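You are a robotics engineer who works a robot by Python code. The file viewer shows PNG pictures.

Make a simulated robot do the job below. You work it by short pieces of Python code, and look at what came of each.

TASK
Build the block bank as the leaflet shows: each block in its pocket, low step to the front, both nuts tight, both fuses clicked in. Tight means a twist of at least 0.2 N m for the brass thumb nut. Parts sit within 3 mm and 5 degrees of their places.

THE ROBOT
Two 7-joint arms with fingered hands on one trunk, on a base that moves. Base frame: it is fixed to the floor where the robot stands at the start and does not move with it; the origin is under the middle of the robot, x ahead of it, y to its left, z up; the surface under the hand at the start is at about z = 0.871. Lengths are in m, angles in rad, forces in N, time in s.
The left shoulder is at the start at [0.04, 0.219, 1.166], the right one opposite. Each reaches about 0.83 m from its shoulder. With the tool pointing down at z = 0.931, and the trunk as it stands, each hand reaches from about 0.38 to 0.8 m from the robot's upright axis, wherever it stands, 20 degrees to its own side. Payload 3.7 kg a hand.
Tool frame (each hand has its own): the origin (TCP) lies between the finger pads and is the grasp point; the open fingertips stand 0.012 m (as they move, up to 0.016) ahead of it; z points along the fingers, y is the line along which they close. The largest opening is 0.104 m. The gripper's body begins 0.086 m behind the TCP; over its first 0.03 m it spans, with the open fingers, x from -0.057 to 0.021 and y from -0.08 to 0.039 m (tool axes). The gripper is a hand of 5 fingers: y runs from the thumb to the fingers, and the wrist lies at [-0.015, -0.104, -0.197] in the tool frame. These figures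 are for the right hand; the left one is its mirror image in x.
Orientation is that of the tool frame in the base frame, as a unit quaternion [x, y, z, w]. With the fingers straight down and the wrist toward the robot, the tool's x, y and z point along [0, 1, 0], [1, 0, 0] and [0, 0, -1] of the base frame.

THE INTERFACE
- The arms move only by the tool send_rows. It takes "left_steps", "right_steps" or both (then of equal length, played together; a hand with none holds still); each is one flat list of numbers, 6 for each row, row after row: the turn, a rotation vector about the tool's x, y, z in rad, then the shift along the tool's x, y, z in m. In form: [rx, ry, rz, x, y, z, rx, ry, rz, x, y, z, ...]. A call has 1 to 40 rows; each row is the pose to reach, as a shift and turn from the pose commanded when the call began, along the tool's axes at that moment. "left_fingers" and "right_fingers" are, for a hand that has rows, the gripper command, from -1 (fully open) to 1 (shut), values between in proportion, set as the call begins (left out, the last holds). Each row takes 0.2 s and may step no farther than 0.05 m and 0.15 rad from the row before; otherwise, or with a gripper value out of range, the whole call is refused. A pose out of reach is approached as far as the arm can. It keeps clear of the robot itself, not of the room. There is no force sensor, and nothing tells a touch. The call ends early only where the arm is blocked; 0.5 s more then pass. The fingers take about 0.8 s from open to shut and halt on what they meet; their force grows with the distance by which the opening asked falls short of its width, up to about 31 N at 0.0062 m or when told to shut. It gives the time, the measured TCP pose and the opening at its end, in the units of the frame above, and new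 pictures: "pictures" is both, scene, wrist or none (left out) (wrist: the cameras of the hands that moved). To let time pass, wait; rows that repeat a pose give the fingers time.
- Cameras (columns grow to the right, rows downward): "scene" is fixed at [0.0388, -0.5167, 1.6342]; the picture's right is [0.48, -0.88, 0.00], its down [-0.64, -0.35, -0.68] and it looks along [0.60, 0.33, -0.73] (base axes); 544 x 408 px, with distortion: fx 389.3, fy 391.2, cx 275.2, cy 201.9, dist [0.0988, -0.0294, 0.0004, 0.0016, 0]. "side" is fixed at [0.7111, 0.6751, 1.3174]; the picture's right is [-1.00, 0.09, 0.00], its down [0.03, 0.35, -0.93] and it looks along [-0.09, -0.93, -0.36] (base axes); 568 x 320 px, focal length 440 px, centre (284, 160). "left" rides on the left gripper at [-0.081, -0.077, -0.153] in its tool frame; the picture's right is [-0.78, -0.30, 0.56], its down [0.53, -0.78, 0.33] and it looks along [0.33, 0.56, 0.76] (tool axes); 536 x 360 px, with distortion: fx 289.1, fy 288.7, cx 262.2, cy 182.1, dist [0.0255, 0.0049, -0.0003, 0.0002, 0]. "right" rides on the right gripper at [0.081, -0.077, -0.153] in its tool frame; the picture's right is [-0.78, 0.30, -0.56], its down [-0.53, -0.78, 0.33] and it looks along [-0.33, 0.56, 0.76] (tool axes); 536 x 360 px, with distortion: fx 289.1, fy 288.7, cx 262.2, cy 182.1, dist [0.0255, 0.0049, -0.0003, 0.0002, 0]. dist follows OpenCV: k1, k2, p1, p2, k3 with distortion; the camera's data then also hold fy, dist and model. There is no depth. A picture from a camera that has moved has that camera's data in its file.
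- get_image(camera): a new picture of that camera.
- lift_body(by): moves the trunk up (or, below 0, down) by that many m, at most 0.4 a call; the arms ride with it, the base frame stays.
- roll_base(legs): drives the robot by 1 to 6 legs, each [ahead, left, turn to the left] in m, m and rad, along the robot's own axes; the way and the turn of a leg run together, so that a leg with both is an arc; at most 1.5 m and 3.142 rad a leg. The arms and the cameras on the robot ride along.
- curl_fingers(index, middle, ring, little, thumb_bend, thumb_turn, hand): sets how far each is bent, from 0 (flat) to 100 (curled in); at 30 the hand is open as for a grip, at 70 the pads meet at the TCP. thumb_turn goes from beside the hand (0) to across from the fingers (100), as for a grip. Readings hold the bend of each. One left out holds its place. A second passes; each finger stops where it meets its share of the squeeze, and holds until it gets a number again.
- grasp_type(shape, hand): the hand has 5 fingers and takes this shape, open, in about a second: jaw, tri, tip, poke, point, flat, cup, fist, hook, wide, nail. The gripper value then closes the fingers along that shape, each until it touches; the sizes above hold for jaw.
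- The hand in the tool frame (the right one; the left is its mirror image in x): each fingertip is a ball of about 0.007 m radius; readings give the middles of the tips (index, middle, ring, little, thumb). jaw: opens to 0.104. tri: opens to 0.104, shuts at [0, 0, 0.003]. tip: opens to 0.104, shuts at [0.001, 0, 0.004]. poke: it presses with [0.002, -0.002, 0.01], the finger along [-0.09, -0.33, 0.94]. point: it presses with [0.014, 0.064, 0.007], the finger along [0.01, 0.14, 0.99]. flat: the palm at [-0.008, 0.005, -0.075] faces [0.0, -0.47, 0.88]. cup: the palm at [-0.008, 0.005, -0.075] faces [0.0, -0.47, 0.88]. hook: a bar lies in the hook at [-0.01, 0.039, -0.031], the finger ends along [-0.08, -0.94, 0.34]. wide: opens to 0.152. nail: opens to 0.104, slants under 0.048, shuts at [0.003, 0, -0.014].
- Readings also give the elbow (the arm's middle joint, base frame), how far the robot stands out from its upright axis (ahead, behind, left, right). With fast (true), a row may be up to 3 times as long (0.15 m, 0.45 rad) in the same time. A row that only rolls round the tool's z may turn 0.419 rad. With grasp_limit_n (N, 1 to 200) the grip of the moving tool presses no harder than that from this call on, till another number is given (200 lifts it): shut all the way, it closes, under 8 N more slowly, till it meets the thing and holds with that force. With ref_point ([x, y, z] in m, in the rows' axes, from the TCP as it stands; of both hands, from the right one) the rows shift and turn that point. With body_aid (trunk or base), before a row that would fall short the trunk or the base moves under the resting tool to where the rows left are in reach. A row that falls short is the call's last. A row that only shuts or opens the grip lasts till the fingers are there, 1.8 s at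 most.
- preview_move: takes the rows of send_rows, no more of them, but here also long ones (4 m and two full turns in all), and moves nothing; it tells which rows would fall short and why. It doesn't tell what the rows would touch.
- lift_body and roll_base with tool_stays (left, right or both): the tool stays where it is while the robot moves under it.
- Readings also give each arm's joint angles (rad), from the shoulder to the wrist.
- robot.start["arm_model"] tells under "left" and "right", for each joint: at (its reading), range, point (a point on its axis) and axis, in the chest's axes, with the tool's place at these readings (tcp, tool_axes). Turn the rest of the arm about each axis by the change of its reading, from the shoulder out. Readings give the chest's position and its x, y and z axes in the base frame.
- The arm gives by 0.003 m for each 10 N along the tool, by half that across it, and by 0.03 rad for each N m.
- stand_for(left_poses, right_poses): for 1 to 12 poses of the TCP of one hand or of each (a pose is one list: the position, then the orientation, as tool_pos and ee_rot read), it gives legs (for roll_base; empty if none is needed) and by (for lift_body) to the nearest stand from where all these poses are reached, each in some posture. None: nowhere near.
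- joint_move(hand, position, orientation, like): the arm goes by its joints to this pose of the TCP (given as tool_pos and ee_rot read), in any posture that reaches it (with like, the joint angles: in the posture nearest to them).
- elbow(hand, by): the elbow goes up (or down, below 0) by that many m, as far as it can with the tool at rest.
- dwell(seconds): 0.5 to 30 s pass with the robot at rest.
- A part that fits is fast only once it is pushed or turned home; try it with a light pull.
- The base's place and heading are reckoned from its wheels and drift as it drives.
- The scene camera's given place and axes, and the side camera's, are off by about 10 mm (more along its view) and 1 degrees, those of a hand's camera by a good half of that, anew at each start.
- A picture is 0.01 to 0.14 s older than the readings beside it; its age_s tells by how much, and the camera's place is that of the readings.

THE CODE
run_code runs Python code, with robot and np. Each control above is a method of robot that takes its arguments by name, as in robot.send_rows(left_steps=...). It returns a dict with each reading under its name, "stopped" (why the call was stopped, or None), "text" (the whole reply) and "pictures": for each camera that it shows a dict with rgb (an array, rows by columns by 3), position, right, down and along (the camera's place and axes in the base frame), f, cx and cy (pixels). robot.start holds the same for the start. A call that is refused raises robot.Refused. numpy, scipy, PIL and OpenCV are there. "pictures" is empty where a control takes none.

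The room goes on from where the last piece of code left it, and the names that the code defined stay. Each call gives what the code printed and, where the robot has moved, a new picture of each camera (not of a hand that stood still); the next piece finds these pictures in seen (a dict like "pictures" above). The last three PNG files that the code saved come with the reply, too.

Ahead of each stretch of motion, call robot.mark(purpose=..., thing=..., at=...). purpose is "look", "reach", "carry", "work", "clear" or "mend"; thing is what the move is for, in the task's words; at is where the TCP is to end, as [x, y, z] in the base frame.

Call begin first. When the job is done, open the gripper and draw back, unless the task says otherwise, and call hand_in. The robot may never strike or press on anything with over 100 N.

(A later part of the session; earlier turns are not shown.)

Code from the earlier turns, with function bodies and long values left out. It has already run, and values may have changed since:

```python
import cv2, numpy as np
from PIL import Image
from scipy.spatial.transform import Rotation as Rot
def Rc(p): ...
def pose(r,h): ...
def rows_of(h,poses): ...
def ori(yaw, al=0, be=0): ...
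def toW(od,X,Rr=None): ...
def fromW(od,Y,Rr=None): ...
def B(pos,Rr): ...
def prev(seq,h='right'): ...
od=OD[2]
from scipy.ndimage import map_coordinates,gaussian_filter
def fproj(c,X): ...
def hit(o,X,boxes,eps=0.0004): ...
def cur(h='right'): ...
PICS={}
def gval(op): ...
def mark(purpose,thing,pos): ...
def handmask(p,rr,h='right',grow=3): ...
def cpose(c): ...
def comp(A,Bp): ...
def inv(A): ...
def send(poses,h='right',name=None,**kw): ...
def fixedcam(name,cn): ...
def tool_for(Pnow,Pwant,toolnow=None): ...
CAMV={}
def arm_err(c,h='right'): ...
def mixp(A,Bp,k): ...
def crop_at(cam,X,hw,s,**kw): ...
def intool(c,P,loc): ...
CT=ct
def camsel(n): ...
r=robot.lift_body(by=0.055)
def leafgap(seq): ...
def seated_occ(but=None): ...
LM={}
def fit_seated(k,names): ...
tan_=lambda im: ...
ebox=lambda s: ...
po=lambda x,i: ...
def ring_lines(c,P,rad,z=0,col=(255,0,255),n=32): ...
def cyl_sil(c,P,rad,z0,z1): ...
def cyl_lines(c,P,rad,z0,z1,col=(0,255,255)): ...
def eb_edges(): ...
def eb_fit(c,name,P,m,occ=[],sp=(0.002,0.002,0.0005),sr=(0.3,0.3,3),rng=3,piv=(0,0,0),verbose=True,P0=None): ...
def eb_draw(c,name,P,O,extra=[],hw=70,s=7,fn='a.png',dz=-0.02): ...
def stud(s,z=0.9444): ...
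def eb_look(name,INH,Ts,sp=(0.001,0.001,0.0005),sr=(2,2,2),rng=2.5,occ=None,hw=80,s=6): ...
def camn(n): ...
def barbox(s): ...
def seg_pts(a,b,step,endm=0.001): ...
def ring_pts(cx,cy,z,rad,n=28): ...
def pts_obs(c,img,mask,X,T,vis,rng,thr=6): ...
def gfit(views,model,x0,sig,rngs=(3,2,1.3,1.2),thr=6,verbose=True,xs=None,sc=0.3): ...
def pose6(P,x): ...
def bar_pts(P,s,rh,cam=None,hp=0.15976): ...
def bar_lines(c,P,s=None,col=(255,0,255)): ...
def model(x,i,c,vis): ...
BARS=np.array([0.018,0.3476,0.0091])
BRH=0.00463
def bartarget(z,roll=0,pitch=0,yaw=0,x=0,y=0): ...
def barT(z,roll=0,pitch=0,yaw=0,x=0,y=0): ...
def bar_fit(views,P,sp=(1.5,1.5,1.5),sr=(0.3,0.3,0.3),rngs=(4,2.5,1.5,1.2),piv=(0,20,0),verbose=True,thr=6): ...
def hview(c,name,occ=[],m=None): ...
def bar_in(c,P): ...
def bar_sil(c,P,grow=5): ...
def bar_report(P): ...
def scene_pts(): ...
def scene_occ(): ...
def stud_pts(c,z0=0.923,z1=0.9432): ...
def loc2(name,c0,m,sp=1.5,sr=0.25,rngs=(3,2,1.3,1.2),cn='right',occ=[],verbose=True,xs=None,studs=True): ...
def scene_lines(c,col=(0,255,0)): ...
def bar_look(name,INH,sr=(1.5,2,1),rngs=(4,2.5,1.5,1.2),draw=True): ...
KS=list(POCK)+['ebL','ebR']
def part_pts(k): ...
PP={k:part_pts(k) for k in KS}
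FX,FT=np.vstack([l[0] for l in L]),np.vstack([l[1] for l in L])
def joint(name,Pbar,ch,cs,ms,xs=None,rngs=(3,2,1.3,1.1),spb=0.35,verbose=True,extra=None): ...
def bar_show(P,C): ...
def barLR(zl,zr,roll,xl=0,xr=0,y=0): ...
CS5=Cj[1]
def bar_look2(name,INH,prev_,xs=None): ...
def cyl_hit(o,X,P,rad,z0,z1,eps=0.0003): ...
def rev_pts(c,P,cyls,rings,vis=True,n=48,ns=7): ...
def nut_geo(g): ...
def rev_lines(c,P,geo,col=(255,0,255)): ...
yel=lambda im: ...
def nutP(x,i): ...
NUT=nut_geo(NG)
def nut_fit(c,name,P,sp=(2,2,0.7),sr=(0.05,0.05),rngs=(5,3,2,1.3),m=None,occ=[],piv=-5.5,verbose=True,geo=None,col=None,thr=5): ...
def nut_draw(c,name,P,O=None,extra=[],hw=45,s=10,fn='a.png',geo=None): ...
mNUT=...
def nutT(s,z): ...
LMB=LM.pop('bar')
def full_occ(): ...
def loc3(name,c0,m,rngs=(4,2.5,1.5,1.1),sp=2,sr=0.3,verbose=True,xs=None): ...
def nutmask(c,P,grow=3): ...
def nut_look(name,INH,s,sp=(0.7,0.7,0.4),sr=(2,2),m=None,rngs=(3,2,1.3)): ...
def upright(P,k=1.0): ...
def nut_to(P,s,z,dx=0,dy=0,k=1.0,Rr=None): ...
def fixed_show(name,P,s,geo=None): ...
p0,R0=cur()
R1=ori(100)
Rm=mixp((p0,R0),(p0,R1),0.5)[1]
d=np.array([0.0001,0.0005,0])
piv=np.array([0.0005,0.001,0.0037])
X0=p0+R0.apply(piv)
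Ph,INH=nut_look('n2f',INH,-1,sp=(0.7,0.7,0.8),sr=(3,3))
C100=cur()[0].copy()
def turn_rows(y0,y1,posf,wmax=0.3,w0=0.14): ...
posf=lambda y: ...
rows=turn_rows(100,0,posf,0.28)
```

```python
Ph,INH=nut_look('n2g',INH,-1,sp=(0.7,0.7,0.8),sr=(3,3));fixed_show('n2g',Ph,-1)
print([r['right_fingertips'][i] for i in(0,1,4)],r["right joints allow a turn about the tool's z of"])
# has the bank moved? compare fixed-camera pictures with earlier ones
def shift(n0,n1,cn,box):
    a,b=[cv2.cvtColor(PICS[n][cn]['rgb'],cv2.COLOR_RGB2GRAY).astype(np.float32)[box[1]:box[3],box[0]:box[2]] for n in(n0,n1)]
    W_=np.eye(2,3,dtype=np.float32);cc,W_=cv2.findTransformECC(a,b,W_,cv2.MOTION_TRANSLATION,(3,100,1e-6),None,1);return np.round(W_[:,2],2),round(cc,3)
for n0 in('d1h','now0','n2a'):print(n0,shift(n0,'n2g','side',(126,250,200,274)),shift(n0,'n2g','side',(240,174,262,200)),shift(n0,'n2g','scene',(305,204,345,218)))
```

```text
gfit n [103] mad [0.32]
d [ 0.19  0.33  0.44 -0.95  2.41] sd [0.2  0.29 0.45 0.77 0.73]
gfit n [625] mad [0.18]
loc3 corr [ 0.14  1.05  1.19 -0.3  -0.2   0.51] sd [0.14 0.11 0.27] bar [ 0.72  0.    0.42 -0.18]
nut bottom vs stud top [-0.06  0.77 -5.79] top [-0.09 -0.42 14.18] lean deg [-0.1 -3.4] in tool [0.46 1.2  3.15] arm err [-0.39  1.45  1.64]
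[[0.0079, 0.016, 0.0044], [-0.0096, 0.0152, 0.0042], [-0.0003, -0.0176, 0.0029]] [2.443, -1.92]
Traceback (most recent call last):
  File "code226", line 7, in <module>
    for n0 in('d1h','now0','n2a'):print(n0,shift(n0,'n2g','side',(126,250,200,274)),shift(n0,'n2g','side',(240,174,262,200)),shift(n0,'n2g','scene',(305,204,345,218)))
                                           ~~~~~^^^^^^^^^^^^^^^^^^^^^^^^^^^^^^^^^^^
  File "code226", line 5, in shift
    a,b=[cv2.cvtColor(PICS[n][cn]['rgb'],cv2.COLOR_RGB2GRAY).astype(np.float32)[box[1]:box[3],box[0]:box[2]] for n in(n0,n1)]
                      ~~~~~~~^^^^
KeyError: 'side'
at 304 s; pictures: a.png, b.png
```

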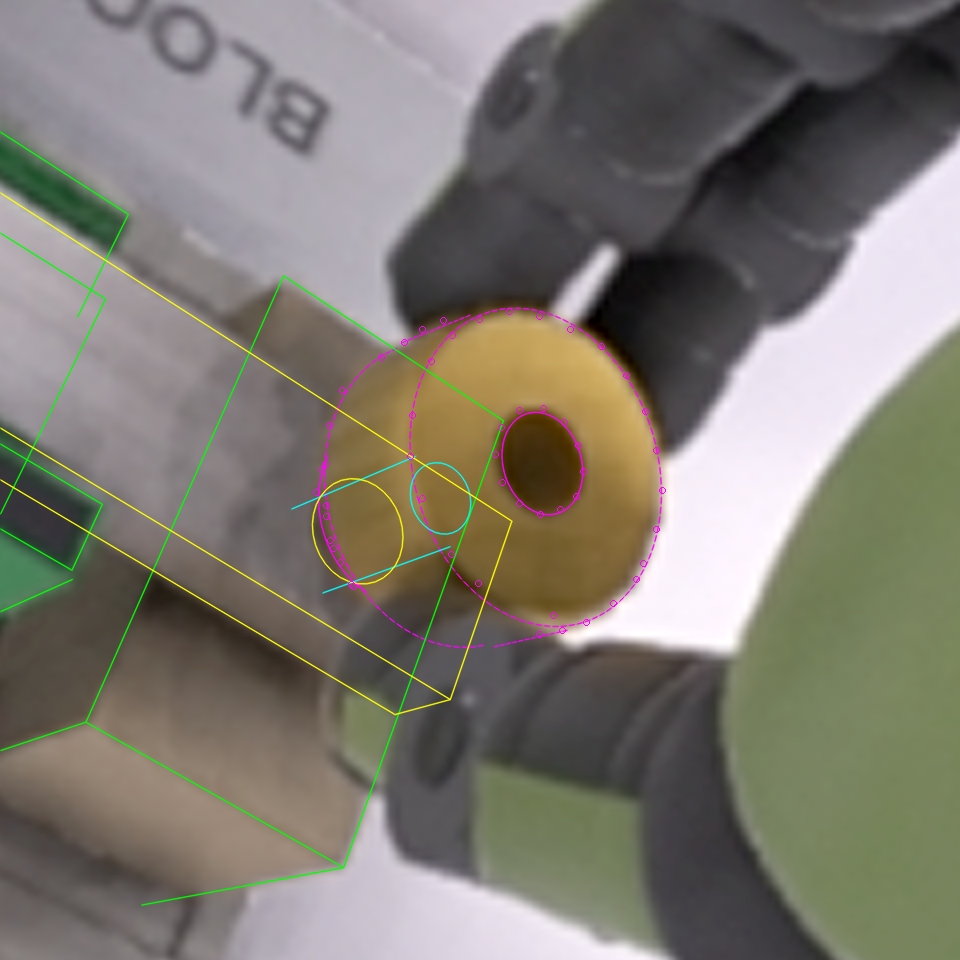

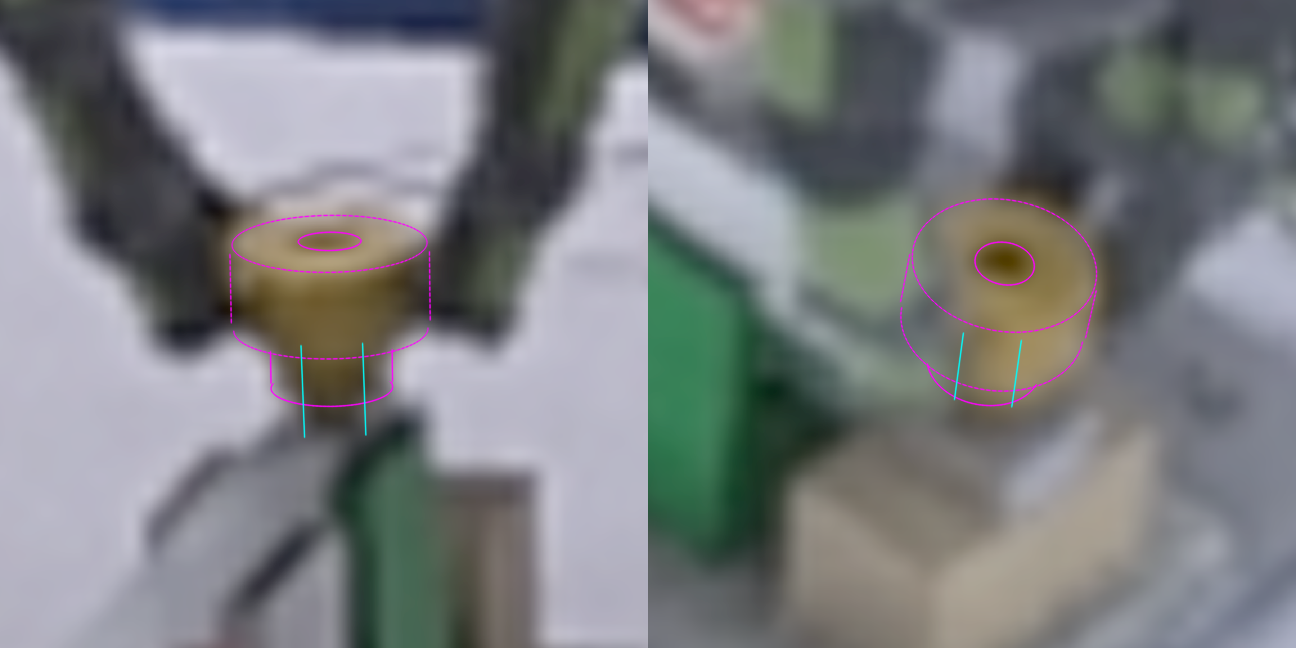

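```python
for n0 in('d6a','now0','n2a'):
    try:print(n0,shift(n0,'n2g','side',(126,250,200,274)),shift(n0,'n2g','side',(240,174,262,200)),shift(n0,'n2g','scene',(305,204,345,218)))
    except Exception as e:print(n0,e)
C0=cur()[0].copy()
posf=lambda y:C0+np.array([0.0008,0.0008,-0.0003])*(-y)/95
rows=turn_rows(0,-95,posf,0.28);print(len(rows),leafgap(rows))
mark('work','brass nut',posf(-95));send(rows,name='n2h')
Ph,INH=nut_look('n2h',INH,-1,sp=(0.7,0.7,0.8),sr=(3,3));fixed_show('n2h',Ph,-1)
```

```text
d6a (array([-0.82,  1.24], dtype=float32), 0.482) (array([0.1 , 1.89], dtype=float32), 0.805) (array([-0.11,  0.07], dtype=float32), 0.981)
now0 (array([0.05, 0.68], dtype=float32), 0.747) (array([ 0.28, -0.19], dtype=float32), 0.857) (array([-0.09,  0.16], dtype=float32), 0.978)
n2a (array([0.01, 0.01], dtype=float32), 0.995) (array([0.02, 0.11], dtype=float32), 0.991) (array([-0.22,  0.14], dtype=float32), 0.965)
7 0.035
t 305.5 rows 7 W [ 0.7867 -0.0527  0.9557] err mm [0.9 2.6 1.7] deg [ 0.27 -0.43  0.07] gap 0.0183 q [2.431, 0.873, 2.203, 1.363, 2.524, -0.859, 2.068] chest 1.2205
gfit n [96] mad [0.29]
d [ 0.16 -2.31 -0.72  0.06  0.92] sd [0.22 0.3  0.45 0.74 0.66]
gfit n [299] mad [0.25]
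loc3 corr [-1.61 -1.93 -0.15 -0.14  0.4   0.21] sd [0.28 0.2  0.46] bar [-0.29  0.21  0.22 -0.19]
nut bottom vs stud top [ 0.64 -0.87 -7.7 ] top [-0.84 -0.73 12.24] lean deg [-4.3  0.4] in tool [ 0.76 -1.1   3.85] arm err [-1.15 -0.61  0.72]
at 305 s; pictures: scene, right, side, a.png, b.png
```

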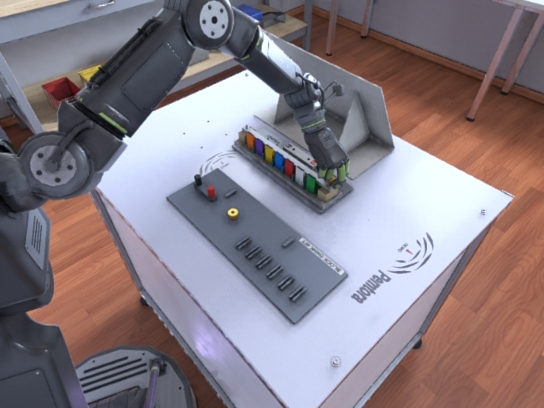

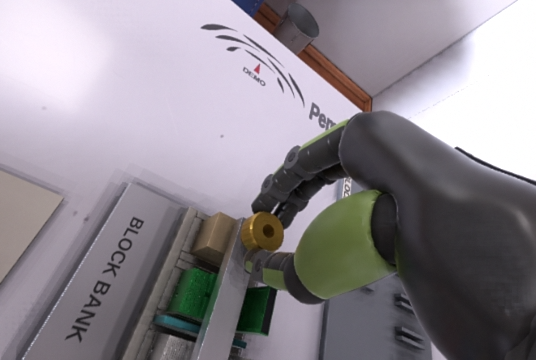

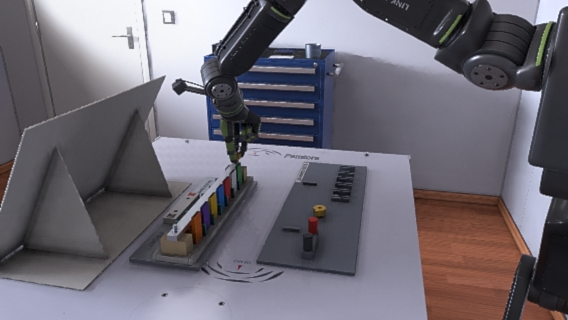

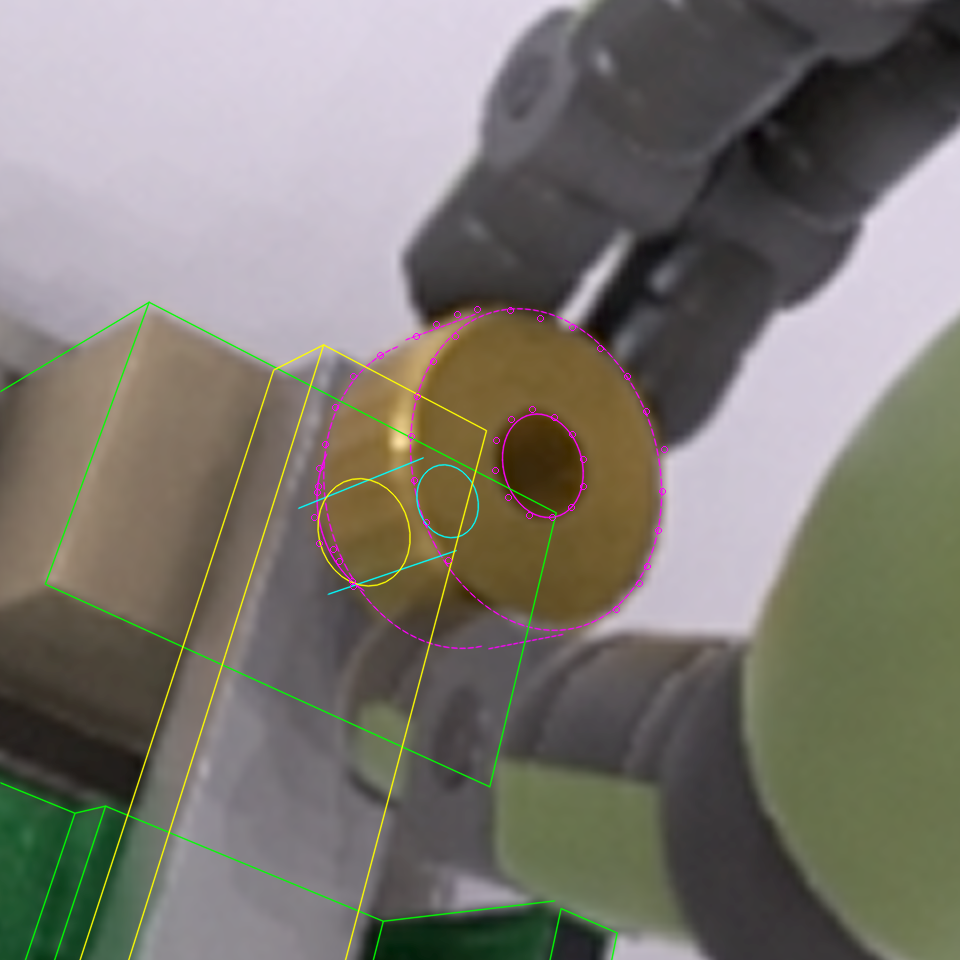

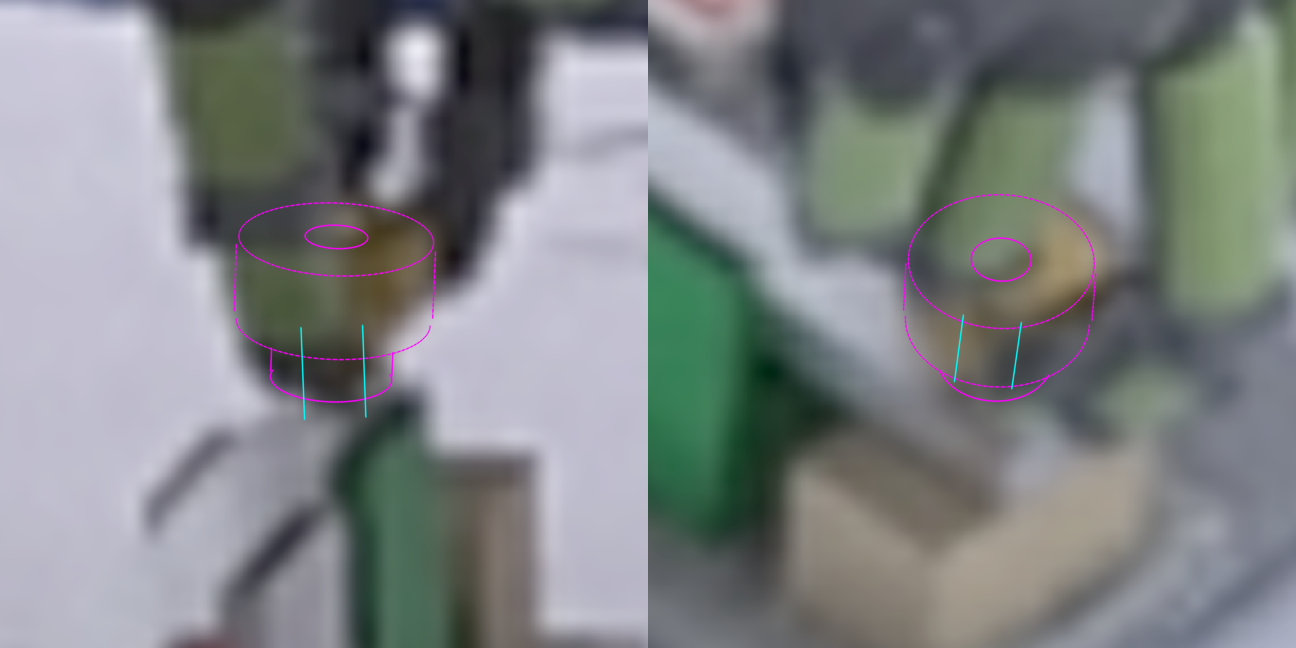

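```python
TAB={-1:np.array([[100,0.7868,-0.0534,0.0022],[0,0.7850,-0.0562,0.0008],[-95,0.7858,-0.0536,0.0006]])}
def spos(s,y,top):
    T=TAB[s];v=[np.polyval(np.polyfit(T[:,0],T[:,k],2),y) for k in(1,2,3)];return np.array([v[0],v[1],top-0.0018-v[2]])
def back_stroke(s,y0,y1,top,name,lift=0.004):
    f=lambda y:spos(s,y,top)+[0,0,lift*np.sin(np.pi*(y-y0)/(y1-y0))**0.6 if 0<(y-y0)/(y1-y0)<0.9999 else 0]
    rows=[cur()]+turn_rows(y0,y1,f,0.40,0.17);mark('reach','brass nut',rows[-1][0]);send(rows,fing=gval(0.032),name=name)
def nut_height(name,s,top,m=None):
    c0=camsel(name);P0=(stud(s,top)[0],Rot.identity());hm=handmask(PICS[name]['right'],PICS[name]['r'],grow=2)
    c,x=loc3(name,c0,hm|nutmask(c0,P0,5));CAMV[name]=c
    P,O=nut_fit(c,name,P0,sp=(0.25,0.25,2),sr=(0.3,0.3),rngs=(4,2.5,1.5),m=mNUT2 if m is None else m)
    print('nut top above stud top',np.round((P[0]-stud(s)[0])*1000,2),'in tool',intool(c,P,[0,0,-0.0055]),'arm err',np.round(arm_err(c)*1000,2))
    nut_draw(c,name,P,O,extra=scene_lines(c)+bar_lines(c,LMB,col=(255,255,0)),hw=60,s=8);fixed_show(name,P,s);return P[0][2]
mNUT2=np.roll(mNUT,4,0)
top=0.9444+0.0127
back_stroke(-1,-95,100,top,'n2i');top=nut_height('n2i',-1,top)
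```

```text
PREVIEW: right hand would fall short: row 10, 11 (row 10: joint 3, 5 at its end (1 is at the shoulder); short by 0.002 m and 2.077 rad; another posture of the arm reaches the last pose; with body_aid the robot looks for a place from which the rows are in reach)
right fingertips at the last pose, as now bent (base frame): [[0.706, -0.276, 0.95], [0.723, -0.278, 0.951], [0.737, -0.297, 1.019], [0.749, -0.301, 1.025], [0.711, -0.311, 0.951]]
Traceback (most recent call last):
  File "code228", line 15, in <module>
    back_stroke(-1,-95,100,top,'n2i');top=nut_height('n2i',-1,top)
    ~~~~~~~~~~~^^^^^^^^^^^^^^^^^^^^^^
  File "code228", line 6, in back_stroke
    rows=[cur()]+turn_rows(y0,y1,f,0.40,0.17);mark('reach','brass nut',rows[-1][0]);send(rows,fing=gval(0.032),name=name)
                                                                                    ~~~~^^^^^^^^^^^^^^^^^^^^^^^^^^^^^^^^^
  File "code48", line 4, in send
    rr=_send(poses,h,name=name,**kw)
  File "code39", line 32, in send
    if 'every row is in reach' not in pv: print('PREVIEW:',pv);raise RuntimeError('not in reach')
                                                               ^^^^^^^^^^^^^^^^^^^^^^^^^^^^^^^^^^
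RuntimeError: not in reach
at 305 s; pictures: scene, side
```

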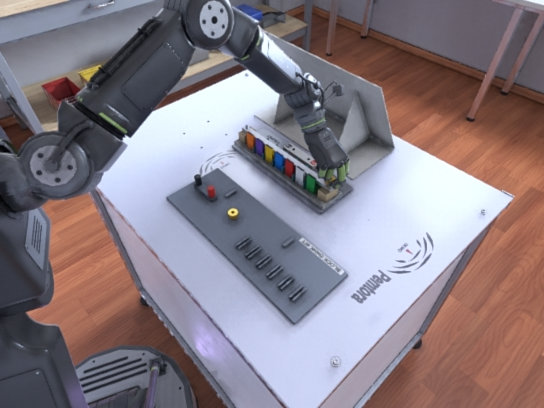

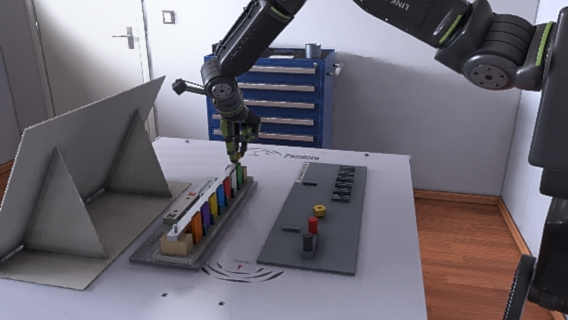

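```python
_rows_of0=rows_of
def rows_of(h,Bp):
    a=np.array(_rows_of0(h,Bp)).reshape(-1,6);pv=np.zeros(3)
    for i in range(len(a)):
        v=a[i,:3];n=np.linalg.norm(v)
        if n>1e-6:
            alt=v*(n-2*np.pi)/n
            if np.linalg.norm(alt-pv)<np.linalg.norm(v-pv):a[i,:3]=alt
        pv=a[i,:3].copy()
    return [float(x) for x in a.ravel()]
rows=[cur()]+turn_rows(-95,100,lambda y:spos(-1,y,top),0.40,0.17);print(len(rows),prev(rows));print(np.round(np.array(rows_of('right',[B(*s) for s in rows])).reshape(-1,6),4))
```

```text
11 every row is in reach
right fingertips at the last pose, as now bent (base frame): [[0.706, -0.276, 0.95], [0.723, -0.278, 0.951], [0.737, -0.297, 1.019], [0.749, -0.301, 1.025], [0.711, -0.311, 0.951]]
[[ 0.      0.      0.      0.     -0.      0.    ]
 [ 0.      0.     -0.1692 -0.0003 -0.0012 -0.0007]
 [ 0.      0.     -0.5075 -0.0005 -0.0004 -0.0008]
 [ 0.      0.     -0.9056 -0.0007  0.0004 -0.0007]
 [ 0.      0.     -1.3036 -0.0008  0.0008 -0.0006]
 [ 0.      0.     -1.7017 -0.0007  0.0009 -0.0005]
 [ 0.      0.     -2.0998 -0.0006  0.0007 -0.0003]
 [ 0.      0.     -2.4978 -0.0003  0.0002  0.    ]
 [ 0.      0.     -2.8959  0.0001 -0.0006  0.0004]
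 [ 0.      0.     -3.2342  0.0006 -0.0015  0.0007]
 [ 0.      0.     -3.4034  0.0008 -0.002   0.0009]]
at 305 s; pictures: scene, side
```

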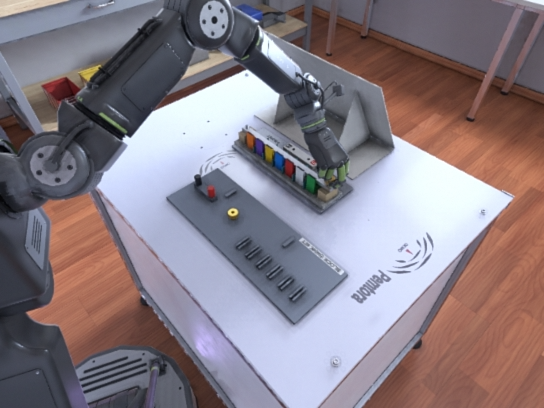

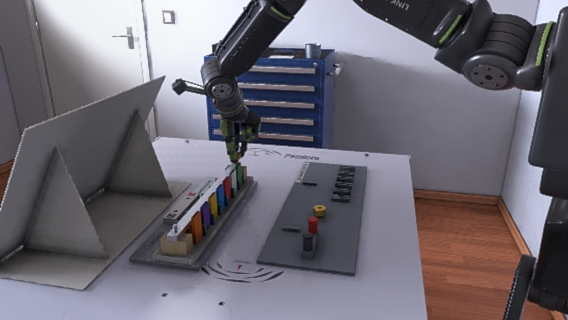

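```python
def back_stroke(s,y0,y1,top,name,lift=0.004,op=0.033):
    f=lambda y:spos(s,y,top)+[0,0,lift*np.sin(np.pi*(y-y0)/(y1-y0))**0.6 if 0<(y-y0)/(y1-y0)<0.9999 else 0]
    rows=[cur()]+turn_rows(y0,y1,f,0.36,0.16);mark('reach','brass nut',rows[-1][0]);send(rows,fing=gval(op),name=name)
back_stroke(-1,-95,100,top,'n2i');top=nut_height('n2i',-1,top)
```

```text
Traceback (most recent call last):
  File "code230", line 4, in <module>
    back_stroke(-1,-95,100,top,'n2i');top=nut_height('n2i',-1,top)
    ~~~~~~~~~~~^^^^^^^^^^^^^^^^^^^^^^
  File "code230", line 3, in back_stroke
    rows=[cur()]+turn_rows(y0,y1,f,0.36,0.16);mark('reach','brass nut',rows[-1][0]);send(rows,fing=gval(op),name=name)
                                                                                    ~~~~^^^^^^^^^^^^^^^^^^^^^^^^^^^^^^
  File "code48", line 4, in send
    rr=_send(poses,h,name=name,**kw)
  File "code39", line 36, in send
    r=robot.send_rows(**a,**kw)
Refused: row 2 steps farther than a row can; nothing moved
at 305 s; pictures: scene, side
```

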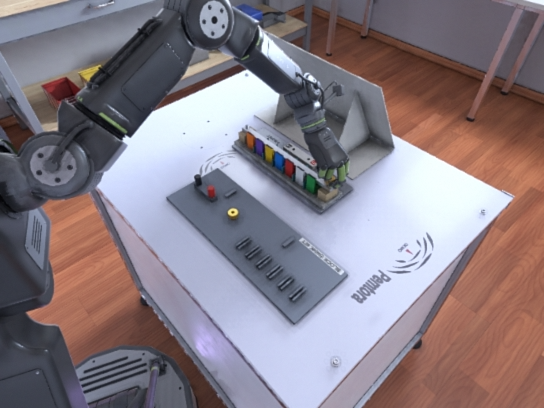

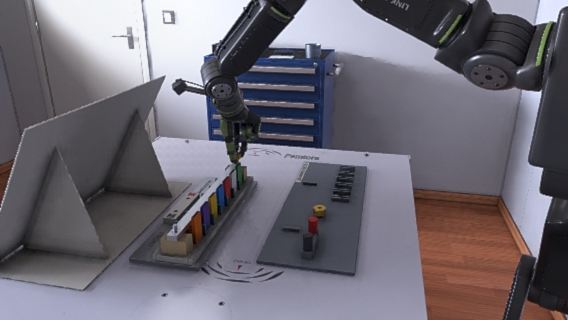

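```python
def turn_rows(y0,y1,posf,wmax=0.3,w0=0.145):
    tot=np.radians(abs(y1-y0));n=max(1,int(np.ceil((tot-2*w0)/wmax)));w=np.r_[w0,np.full(n,(tot-2*w0)/n),w0]
    ys=y0+np.sign(y1-y0)*np.degrees(np.cumsum(w));ys[-1]=y1;return [(posf(y),ori(y)) for y in ys]
def back_stroke(s,y0,y1,top,name,lift=0.003,op=0.033):
    f=lambda y:spos(s,y,top)+[0,0,lift if y!=y1 else 0]
    rows=[cur()]+turn_rows(y0,y1,f,0.35);mark('reach','brass nut',rows[-1][0]);send(rows,fing=gval(op),name=name)
back_stroke(-1,-95,100,top,'n2i');top=nut_height('n2i',-1,top)
```

```text
t 309.5 rows 12 W [ 0.7856 -0.0549  0.9533] err mm [-1.2 -1.5  0.2] deg [-0.25  0.06 -0.02] gap 0.0349 q [2.157, 1.293, 1.89, 0.71, 1.162, 1.67, 0.677] chest 1.2193
gfit n [882] mad [0.18]
loc3 corr [-0.75  1.66 -1.56  0.02 -0.16  0.17] sd [0.17 0.22 0.57] bar [0.7  0.52 0.79 0.14]
gfit n [46] mad [0.62]
d [-0.96  0.44 -3.54 -0.07 -0.17] sd [0.17 0.21 0.37 0.29 0.29]
nut top above stud top [-0.97  0.44  9.16] in tool [ 0.71 -1.11  3.57] arm err [-1.35  0.9  -1.46]
at 310 s; pictures: scene, right, side, a.png, b.png
```

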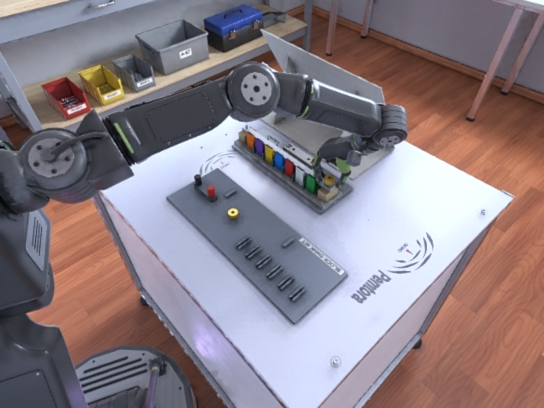

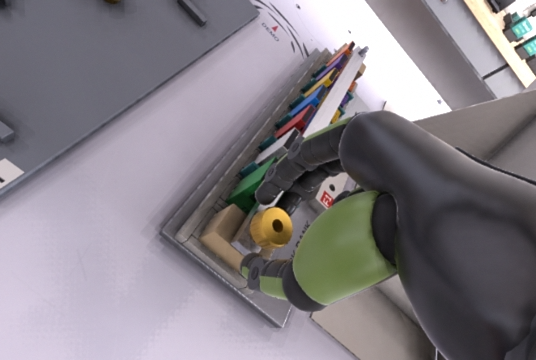

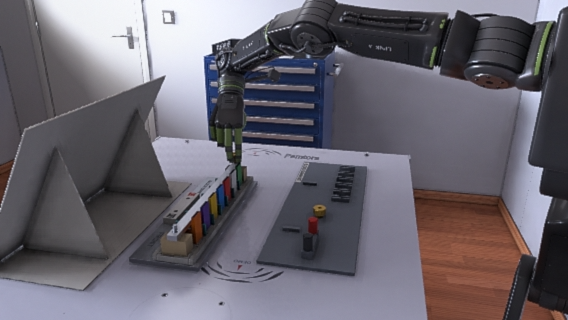

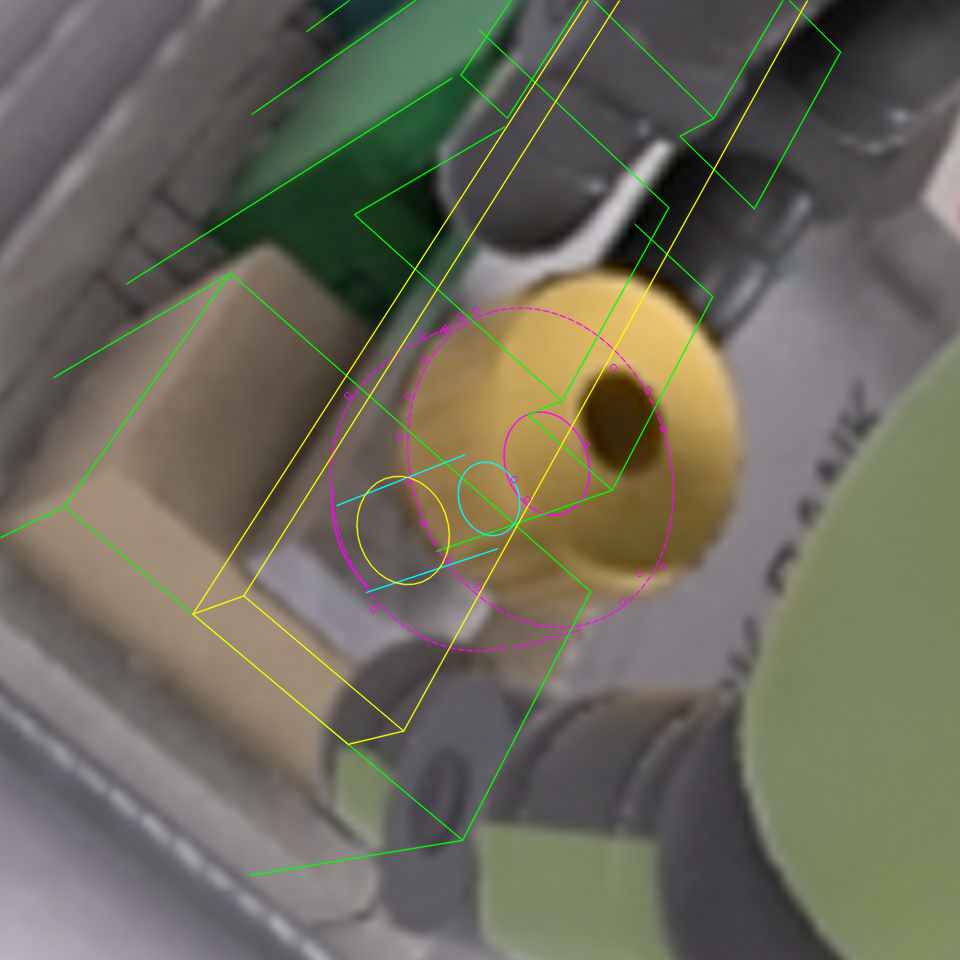

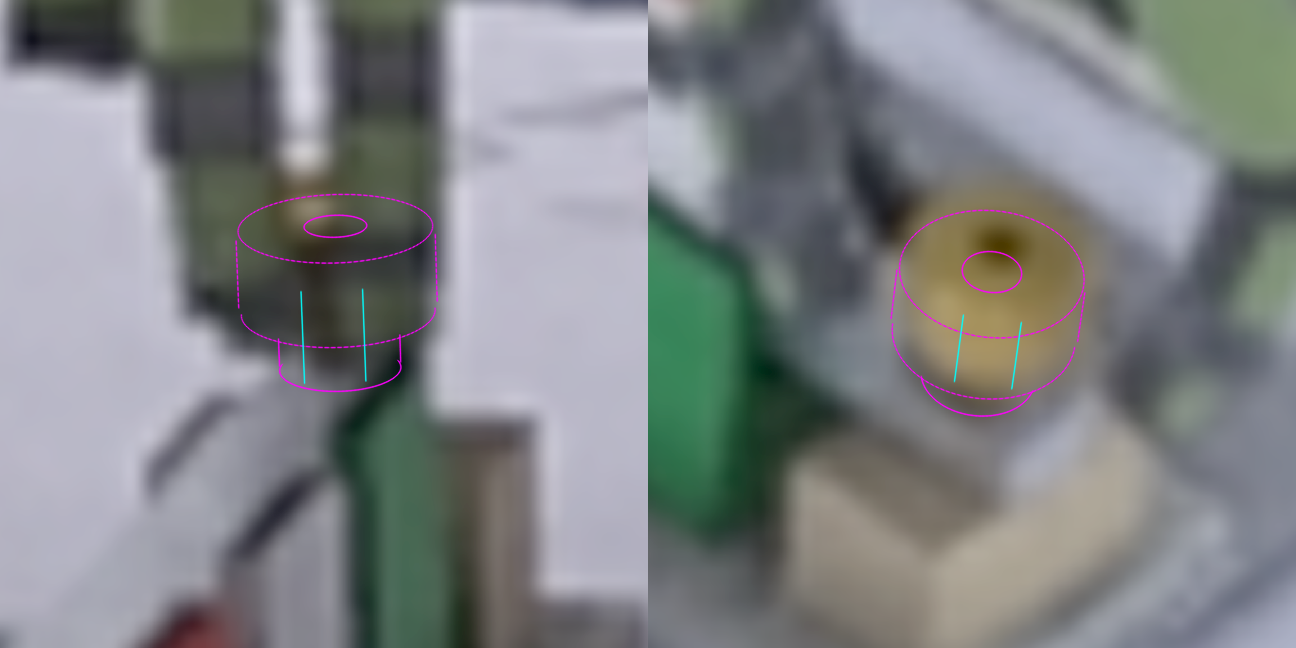

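```python
def coarse_cam(name,c0,m,R_=6):
    oc=full_occ();Xs_,Ts_=[FX],[FT]
    for k in KS:Xs_.append(LM[k][0]+LM[k][1].apply(PP[k][0]));Ts_.append(LM[k][1].apply(PP[k][1]))
    X,T,_=bar_pts(LMB,BARS,BRH);Xs_.append(X[:-56]);Ts_.append(T[:-56]);X,T=np.vstack(Xs_),np.vstack(Ts_)
    xn=(X-c0['position'])@Rc(c0);v=~hit(c0['position'],X,oc)&(xn[:,2]>0.05)&(np.hypot(xn[:,0],xn[:,1])<1.2*xn[:,2]);X,T=X[v],T[v]
    uv=fproj(c0,X);ok=(uv[:,0]>12)&(uv[:,0]<524)&(uv[:,1]>12)&(uv[:,1]<348);md=cv2.dilate(m,np.ones((11,11),np.uint8));ok[ok]=md[uv[ok,1].astype(int),uv[ok,0].astype(int)]==0;X,T,uv=X[ok],T[ok],uv[ok]
    tan=fproj(c0,X+T*1e-4)-uv;tan/=np.linalg.norm(tan,axis=1)[:,None];nr=np.c_[-tan[:,1],tan[:,0]]
    im=gaussian_filter(PICS[name]['right']['rgb'].astype(float),(0.8,0.8,0));gy,gx=np.gradient(im,axis=(0,1))
    Jx,Jy,Jz=[(fproj(c0,X-np.eye(3)[k]*0.001)-uv) for k in range(3)];res=[]
    for dz in np.arange(-4,4.1,2):
        for da in np.arange(-R_,R_+0.1,0.75):
            for db in np.arange(-R_,R_+0.1,0.75):
                q=np.round(uv+Jx*da+Jy*db+Jz*dz).astype(int);q[:,0]=q[:,0].clip(0,535);q[:,1]=q[:,1].clip(0,359)
                g=np.sqrt(((gx[q[:,1],q[:,0]]*nr[:,:1]+gy[q[:,1],q[:,0]]*nr[:,1:])**2).mean(1));res.append((np.minimum(g,8).mean()-0.002*(da*da+db*db+dz*dz),da,db,dz))
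    res.sort(reverse=True);return -np.array(res[0][1:])
_loc3=loc3
def loc3(name,c0,m,**kw):
    d=coarse_cam(name,c0,m);xs=np.zeros(46);xs[:3]=d;print('coarse',-d);return _loc3(name,c0,m,xs=xs,rngs=(2.5,1.8,1.3,1.1),**kw)
top=nut_height('n2i',-1,0.9444+0.013)
```

```text
coarse [-3. -6.  2.]
gfit n [935] mad [0.15]
loc3 corr [-3.   -6.55  3.24 -0.26  0.14 -0.07] sd [0.17 0.27 0.57] bar [ 0.44  0.02  0.85 -0.07]
gfit n [111] mad [0.49]
d [ 0.3  -0.52  1.45 -0.12  0.11] sd [0.14 0.19 0.3  0.28 0.28]
nut top above stud top [ 0.31 -0.51 14.45] in tool [-4.02  5.42  3.08] arm err [-3.6  -7.3   3.38]
at 310 s; pictures: a.png, b.png
```

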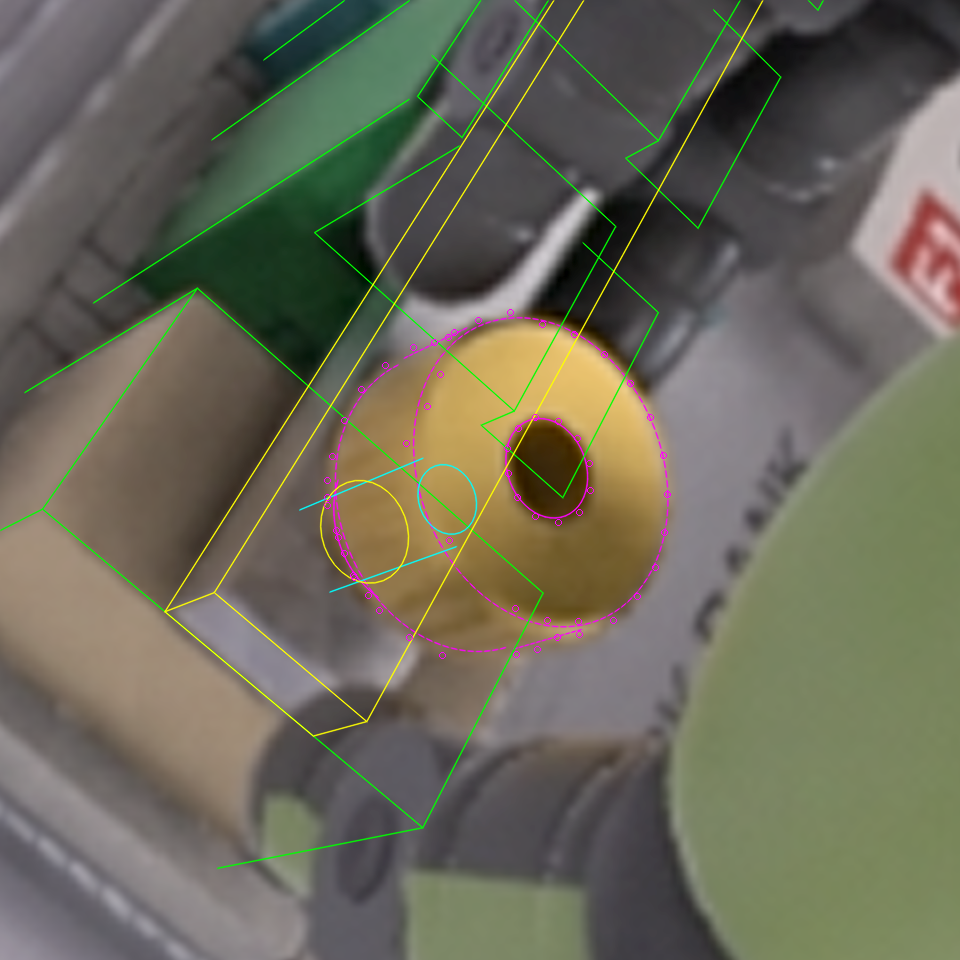

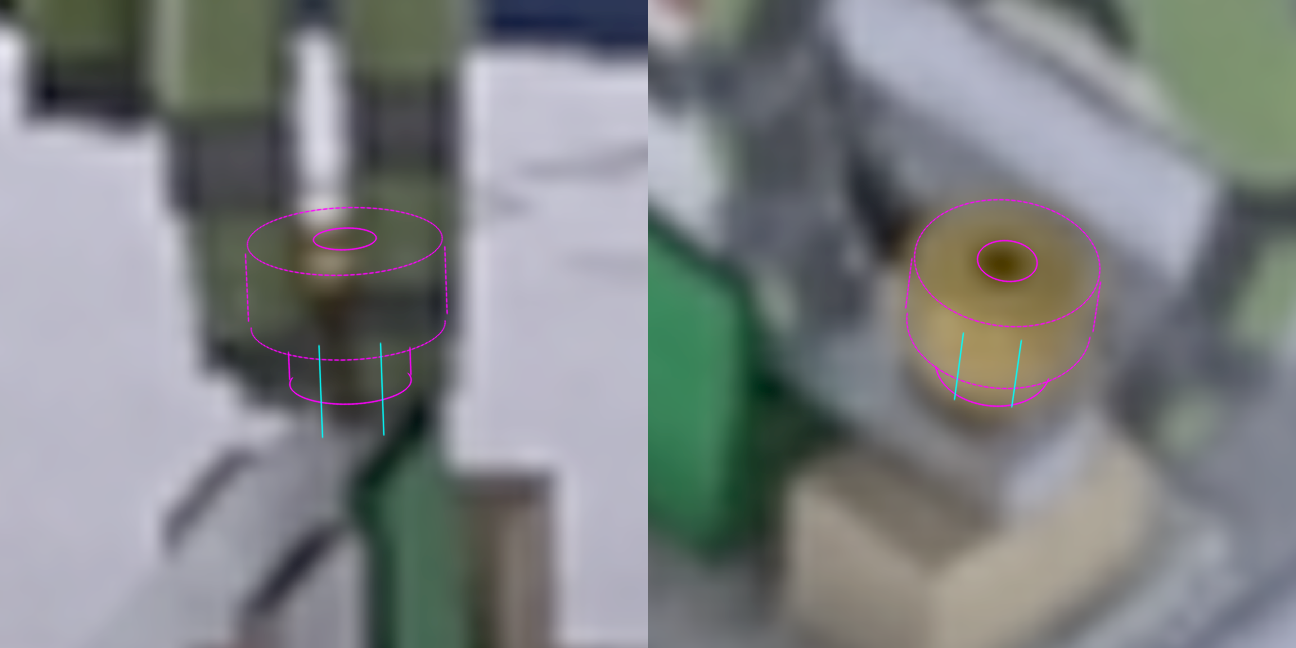

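```python
for n in('n2g','n2h','n2i'):print(n,shift('n2a',n,'side',(126,215,215,274)),shift('n2a',n,'side',(240,174,262,200)),shift('n2a',n,'scene',(270,170,325,216)))
for n in('e1d','n2a','n2c','n2d','n2e','n2f','n2g','n2h','n2i'):
    rr=PICS[n]['r'];print(n,rr['robot x, y, heading'],rr['chest position'],rr['chest axes'][0],rr['right_joint angles'],np.round((toW(od,*pose(rr,'right'))[0]-PICS[n]['cmd'][0])*1000,1),np.round((comp(cpose(CAMV[n]),inv(CT))[0]-toW(od,*pose(rr,'right'))[0])*1000,1))
for n in('n2f','n2g','n2h','n2i'):print(n,shift('n2c',n,'scene',(60,330,200,408)),shift('n2c',n,'scene',(0,230,60,340)),shift('n2c',n,'side',(520,240,568,320)))
Image.fromarray(np.vstack([np.hstack([PICS[n]['scene']['rgb'] for n in('n2f','n2i')])])).save('a.png')
```

```text
n2g (array([0.02, 0.02], dtype=float32), 0.998) (array([0.02, 0.11], dtype=float32), 0.991) (array([-0.16, -0.13], dtype=float32), 0.934)
n2h (array([0.01, 0.03], dtype=float32), 0.996) (array([0.04, 0.31], dtype=float32), 0.976) (array([-0.14,  0.12], dtype=float32), 0.942)
n2i (array([ 0.01, -0.01], dtype=float32), 0.996) (array([0.05, 0.15], dtype=float32), 0.988) (array([-0.13, -0.1 ], dtype=float32), 0.892)
e1d [0.0746, 0.0914, 0.855] [0.0778, 0.0903, 1.2194] [0.6564, 0.7544, -0.0018] [2.398, 0.763, 1.751, 1.719, 1.868, 0.651, 1.398] [2.1 4.8 0.3] [-2.  -3.1 -0.6]
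n2a [0.0746, 0.0914, 0.855] [0.0773, 0.0913, 1.219] [0.6564, 0.7544, -0.0015] [2.463, 0.831, 1.723, 2.204, 1.253, 1.183, -0.237] [2.6 2.8 0.4] [-2.9 -3.4 -0.2]
n2c [0.0746, 0.0914, 0.855] [0.0775, 0.0906, 1.2195] [0.6564, 0.7544, -0.0014] [2.34, 1.257, 1.799, 0.754, 1.07, 1.634, 0.684] [1.7 1.  2.8] [-2.2 -3.2 -0.5]
n2d [0.0746, 0.0914, 0.855] [0.0775, 0.0908, 1.2195] [0.6564, 0.7544, -0.0015] [2.367, 1.258, 1.784, 0.798, 1.105, 1.609, 0.618] [3.9 3.3 0.8] [-3.7 -4.8  2. ]
n2e [0.0746, 0.0914, 0.855] [0.0774, 0.0908, 1.2195] [0.6565, 0.7544, -0.0015] [2.36, 1.271, 1.801, 0.794, 1.098, 1.599, 0.614] [2.5 3.1 0.2] [-2.7 -5.6  1.7]
n2f [0.0746, 0.0914, 0.855] [0.0773, 0.0899, 1.2205] [0.6565, 0.7543, -0.0012] [2.311, 1.316, 1.888, 0.679, 1.025, 1.634, 0.726] [3.6 3.8 2.6] [-3.9 -5.4  0.1]
n2g [0.0746, 0.0914, 0.855] [0.0768, 0.0923, 1.2193] [0.6564, 0.7544, -0.0024] [2.429, 0.838, 1.791, 1.716, 1.977, 0.637, 1.25] [2.2 4.7 0.9] [-2.6 -3.3  0.7]
n2h [0.0746, 0.0914, 0.855] [0.0789, 0.0919, 1.2205] [0.6563, 0.7545, -0.0034] [2.431, 0.873, 2.203, 1.363, 2.524, -0.859, 2.068] [0.9 2.6 1.7] [-2.1 -3.3 -1. ]
n2i [0.0746, 0.0914, 0.855] [0.0782, 0.0907, 1.2193] [0.6565, 0.7544, -0.0015] [2.157, 1.293, 1.89, 0.71, 1.162, 1.67, 0.677] [-1.2 -1.5  0.2] [-2.4 -5.8  3.2]
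n2f (array([0.02, 0.01], dtype=float32), 0.96) (array([-0.48,  0.24], dtype=float32), 0.99) (array([0.2 , 0.14], dtype=float32), 0.996)
n2g (array([-0.06, -0.04], dtype=float32), 0.96) (array([-0.94, -0.41], dtype=float32), 0.986) (array([0.33, 0.26], dtype=float32), 0.992)
n2h (array([-0.03, -0.08], dtype=float32), 0.994) (array([-0.19, -0.86], dtype=float32), 0.991) (array([0.07, 0.15], dtype=float32), 0.997)
n2i (array([-0.04,  0.01], dtype=float32), 0.996) (array([0.1 , 0.29], dtype=float32), 0.995) (array([0.07, 0.06], dtype=float32), 0.998)
at 310 s; pictures: a.png
```

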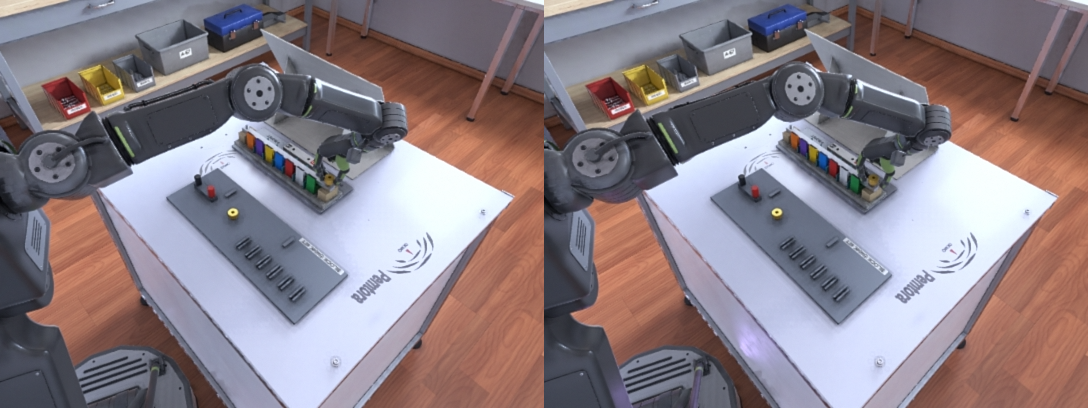

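```python
bad={n:fromW(od,*PICS[n]['cmd']) for n in('n2h','n2i')}
C0=np.array([0.65,0.05,0.0])
for n in bad:PICS[n]['cmd']=toW(od,*bad[n])
for n in('e1d','n2a','n2c','n2d','n2e','n2f','n2g','n2h','n2i'):
    rr=PICS[n]['r'];print(n,np.round((toW(od,*pose(rr,'right'))[0]-PICS[n]['cmd'][0])*1000,1),np.round(PICS[n]['cmd'][0],4))
import types
def gnames(co):
    s=set(co.co_names)
    for k in co.co_consts:
        if isinstance(k,types.CodeType):s|=gnames(k)
    return s
use={}
for n,f_ in list(globals().items()):
    if isinstance(f_,types.FunctionType) and f_.__globals__ is globals():
        for g in gnames(f_.__code__):
            if g in globals() and not callable(globals()[g]) and not isinstance(globals()[g],types.ModuleType):use.setdefault(g,[]).append(n)
for g in sorted(use):print(g,use[g][:6],end='; ')
```

```text
e1d [-1.1  0.8  0.3] [ 0.7867 -0.0559  0.9806]
n2a [-0.6 -1.1  0.4] [0.5091 0.0297 0.9273]
n2c [-1.5 -3.   2.8] [ 0.7865 -0.0543  0.9686]
n2d [ 0.7 -0.7  0.8] [ 0.787  -0.0536  0.9631]
n2e [-0.7 -0.9  0.2] [ 0.7865 -0.0539  0.957 ]
n2f [ 0.4 -0.1  2.6] [ 0.7868 -0.0534  0.9543]
n2g [-1.   0.8  0.9] [ 0.785  -0.0562  0.9543]
n2h [0.9 2.6 1.7] [ 0.7826 -0.0593  0.954 ]
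n2i [-1.2 -1.5  0.2] [ 0.7836 -0.0573  0.9531]
AM ['fk']; A_ ['ab', 'ortho', 'AB']; BARS ['bar_lines', 'barT', 'bar_fit', 'bar_sil', 'joint', 'full_occ']; BD ['BA2', 'loc_bank', 'bankpose', 'div_fit', 'div_fetch', 'edge_z']; BK ['bank']; BL ['showb', 'fit_blocks', 'ctr_fix', 'task', 'fin_pose', 'blk_finish']; BLK ['finpos', 'score']; BO ['fb']; BRH ['bar_lines', 'bar_fit', 'joint', 'coarse_cam', '_loc3']; BS ['loc_bank', 'showb', 'fit_blocks', 'ctr_fix', 'blk_fit', 'blk_draw']; B_ ['ab', 'ortho', 'AB', 'leaf']; C0 ['toW', 'fromW', 'posf']; CA ['fb']; CAM ['camat']; CAMV ['div_fit2', 'div_align', 'div_insert', 'div_unjam', 'div_in', 'div_hover']; CMD ['cur', '_send', '_rows_of0']; CN ['BA', 'BA2']; COLF ['fit_blocks', 'ctr_fix', 'blk_fit', 'off2d', 'fit_shape', 'blk_seen']; CS5 ['bar_look2', 'fixed_show']; CT ['loc_bank', 'div_fetch', 'arm_err', 'cmdcam', 'toolcam', 'off2d']; CW ['BA2', 'ff', 'fixedcam']; DB ['div_fit', 'div_cfit', 'div_fit2', 'placed_occ', 'tray_div', 'ex']; DIVX ['div_fetch', 'inh_prior', 'tray_div']; DV ['inh_prior', 'tray_div']; EBX ['eb_edges', 'eb_fit', 'eb_draw', 'eb_look', 'scene_pts', 'scene_occ']; ERR ['div_fetch', 'div_align', 'div_unjam', 'cmdcam', 'div_in', 'div_hover']; ETYPE ['res2']; FIN ['task', 'fin_pose', 'fit_shape', 'fin_tool', 'fin_pick', 'label_start']; FP ['fit_shape']; FT ['joint', 'coarse_cam', '_loc3']; FX ['joint', 'coarse_cam', '_loc3']; GY ['bar_in']; HE ['cw', 'handmask', 'BA2', 'cam_in_tool']; HOFF ['loc_bank']; HOLE ['loc_bank', 'scene_pts', 'scene_lines']; IMG ['BA2']; INH ['div_fetch', 'div_align', 'div_insert', 'div_hover', 'blk_in', 'fin_pick']; INH0 ['div_fetch', 'inh_prior', 'inh_i']; INHS ['fit_seated']; INS ['loc_bank', 'blk_fit', 'fit_shape', 'fit_seated', 'scene_pts', 'scene_lines']; KNOWN ['BA2']; KS ['joint', 'coarse_cam',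 '_loc3']; LEAF ['leafgap']; LIM ['margin', 'sols']; LM ['loc_bank', 'seated_occ', 'fit_seated', 'scene_pts', 'scene_occ', 'scene_lines']; LMB ['full_occ', 'nut_look', 'nut_height', 'coarse_cam', '_loc3']; MASK ['BA2']; N1 ['nutP']; N2 ['nutP']; NUT ['nut_fit', 'nut_draw', 'fixed_show']; O ['ff']; OBS ['BA', 'BA2']; OCC ['placed_occ', 'blk_finish']; OD ['BA2']; ORD ['div_fetch', 'div_finish']; P0 ['camat']; PB ['model']; PICS ['send', 'loc_bank', '_send', 'fixedcam', 'div_fit', 'snap']; PLACED ['div_fit', 'div_cfit', 'div_finish', 'placed_occ', 'ex']; POCK ['pocket', 'seated_occ', 'scene_pts', 'scene_occ', 'scene_lines', 'part_pts']; PP ['joint', 'coarse_cam', '_loc3']; PW ['BA', 'BA2']; Pa ['div_hover']; Ph ['div_fetch', 'div_align', 'div_insert', 'div_hover', 'fin_pick', 'blk_low']; RAB ['toW', 'fromW']; RD ['ori', 'brief', 'fin_pickR', 'fin_carry']; Rz ['W']; SAME ['BA2']; SO ['loc2', 'scene_lines', 'joint']; SPH ['leafgap']; ST ['loc2']; SW ['ik_all']; SX ['loc2']; T ['camat', 'adj', 'ik_all', 'camW', 'obj_obs', 'loc_bank']; T0z ['ik_all']; TA ['fk']; TAB ['spos']; Ts ['div_fetch', 'div_cfit', 'div_align', 'div_insert', 'div_unjam', 'div_in']; UBT ['bar_pts']; UBX ['bar_pts']; VIEW ['BA', 'BA2']; VO ['fB']; XO ['full_occ']; XOCC ['loc_bank']; bk ['unp']; d0 ['inh_i']; dn ['leaf']; items ['show', 'ff', 'loc_bank', '_send', 'snap']; mFIN ['fit_shape', 'fin_pick', 'blk_low', 'fin_pickR', 'fin_carry', 'fit_seated']; mNUT ['nut_look']; mNUT2 ['nut_height']; mOPEN ['fit_shape', 'fin_pick', 'darkblob', 'fin_pickR', 'fin_check', 'fit_seated']; mT ['div_fit', 'div_cfit', 'div_fit2']; ms ['bar_look2']; od ['B', 'brief', 'cw', 'cur', 'mark', 'tipsW']; pk ['score']; r ['upd', '_send', 'snap', 'div_fetch', 'div_align', 'div_insert']; rb ['W']; robot ['prev', 'sf', 'send', 'mark',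 '_send', 'snap']; th ['moved', 'stand', 'arcpts']; vn ['fB']; vs ['nutP']; x ['BA', 'BA2', 'loc_bank', 'fit_obj', 'div_cfit', 'fit_blocks']; xj ['bar_look2']; zs ['peaks'];
at 310 s; pictures: none, as the robot has not moved
```

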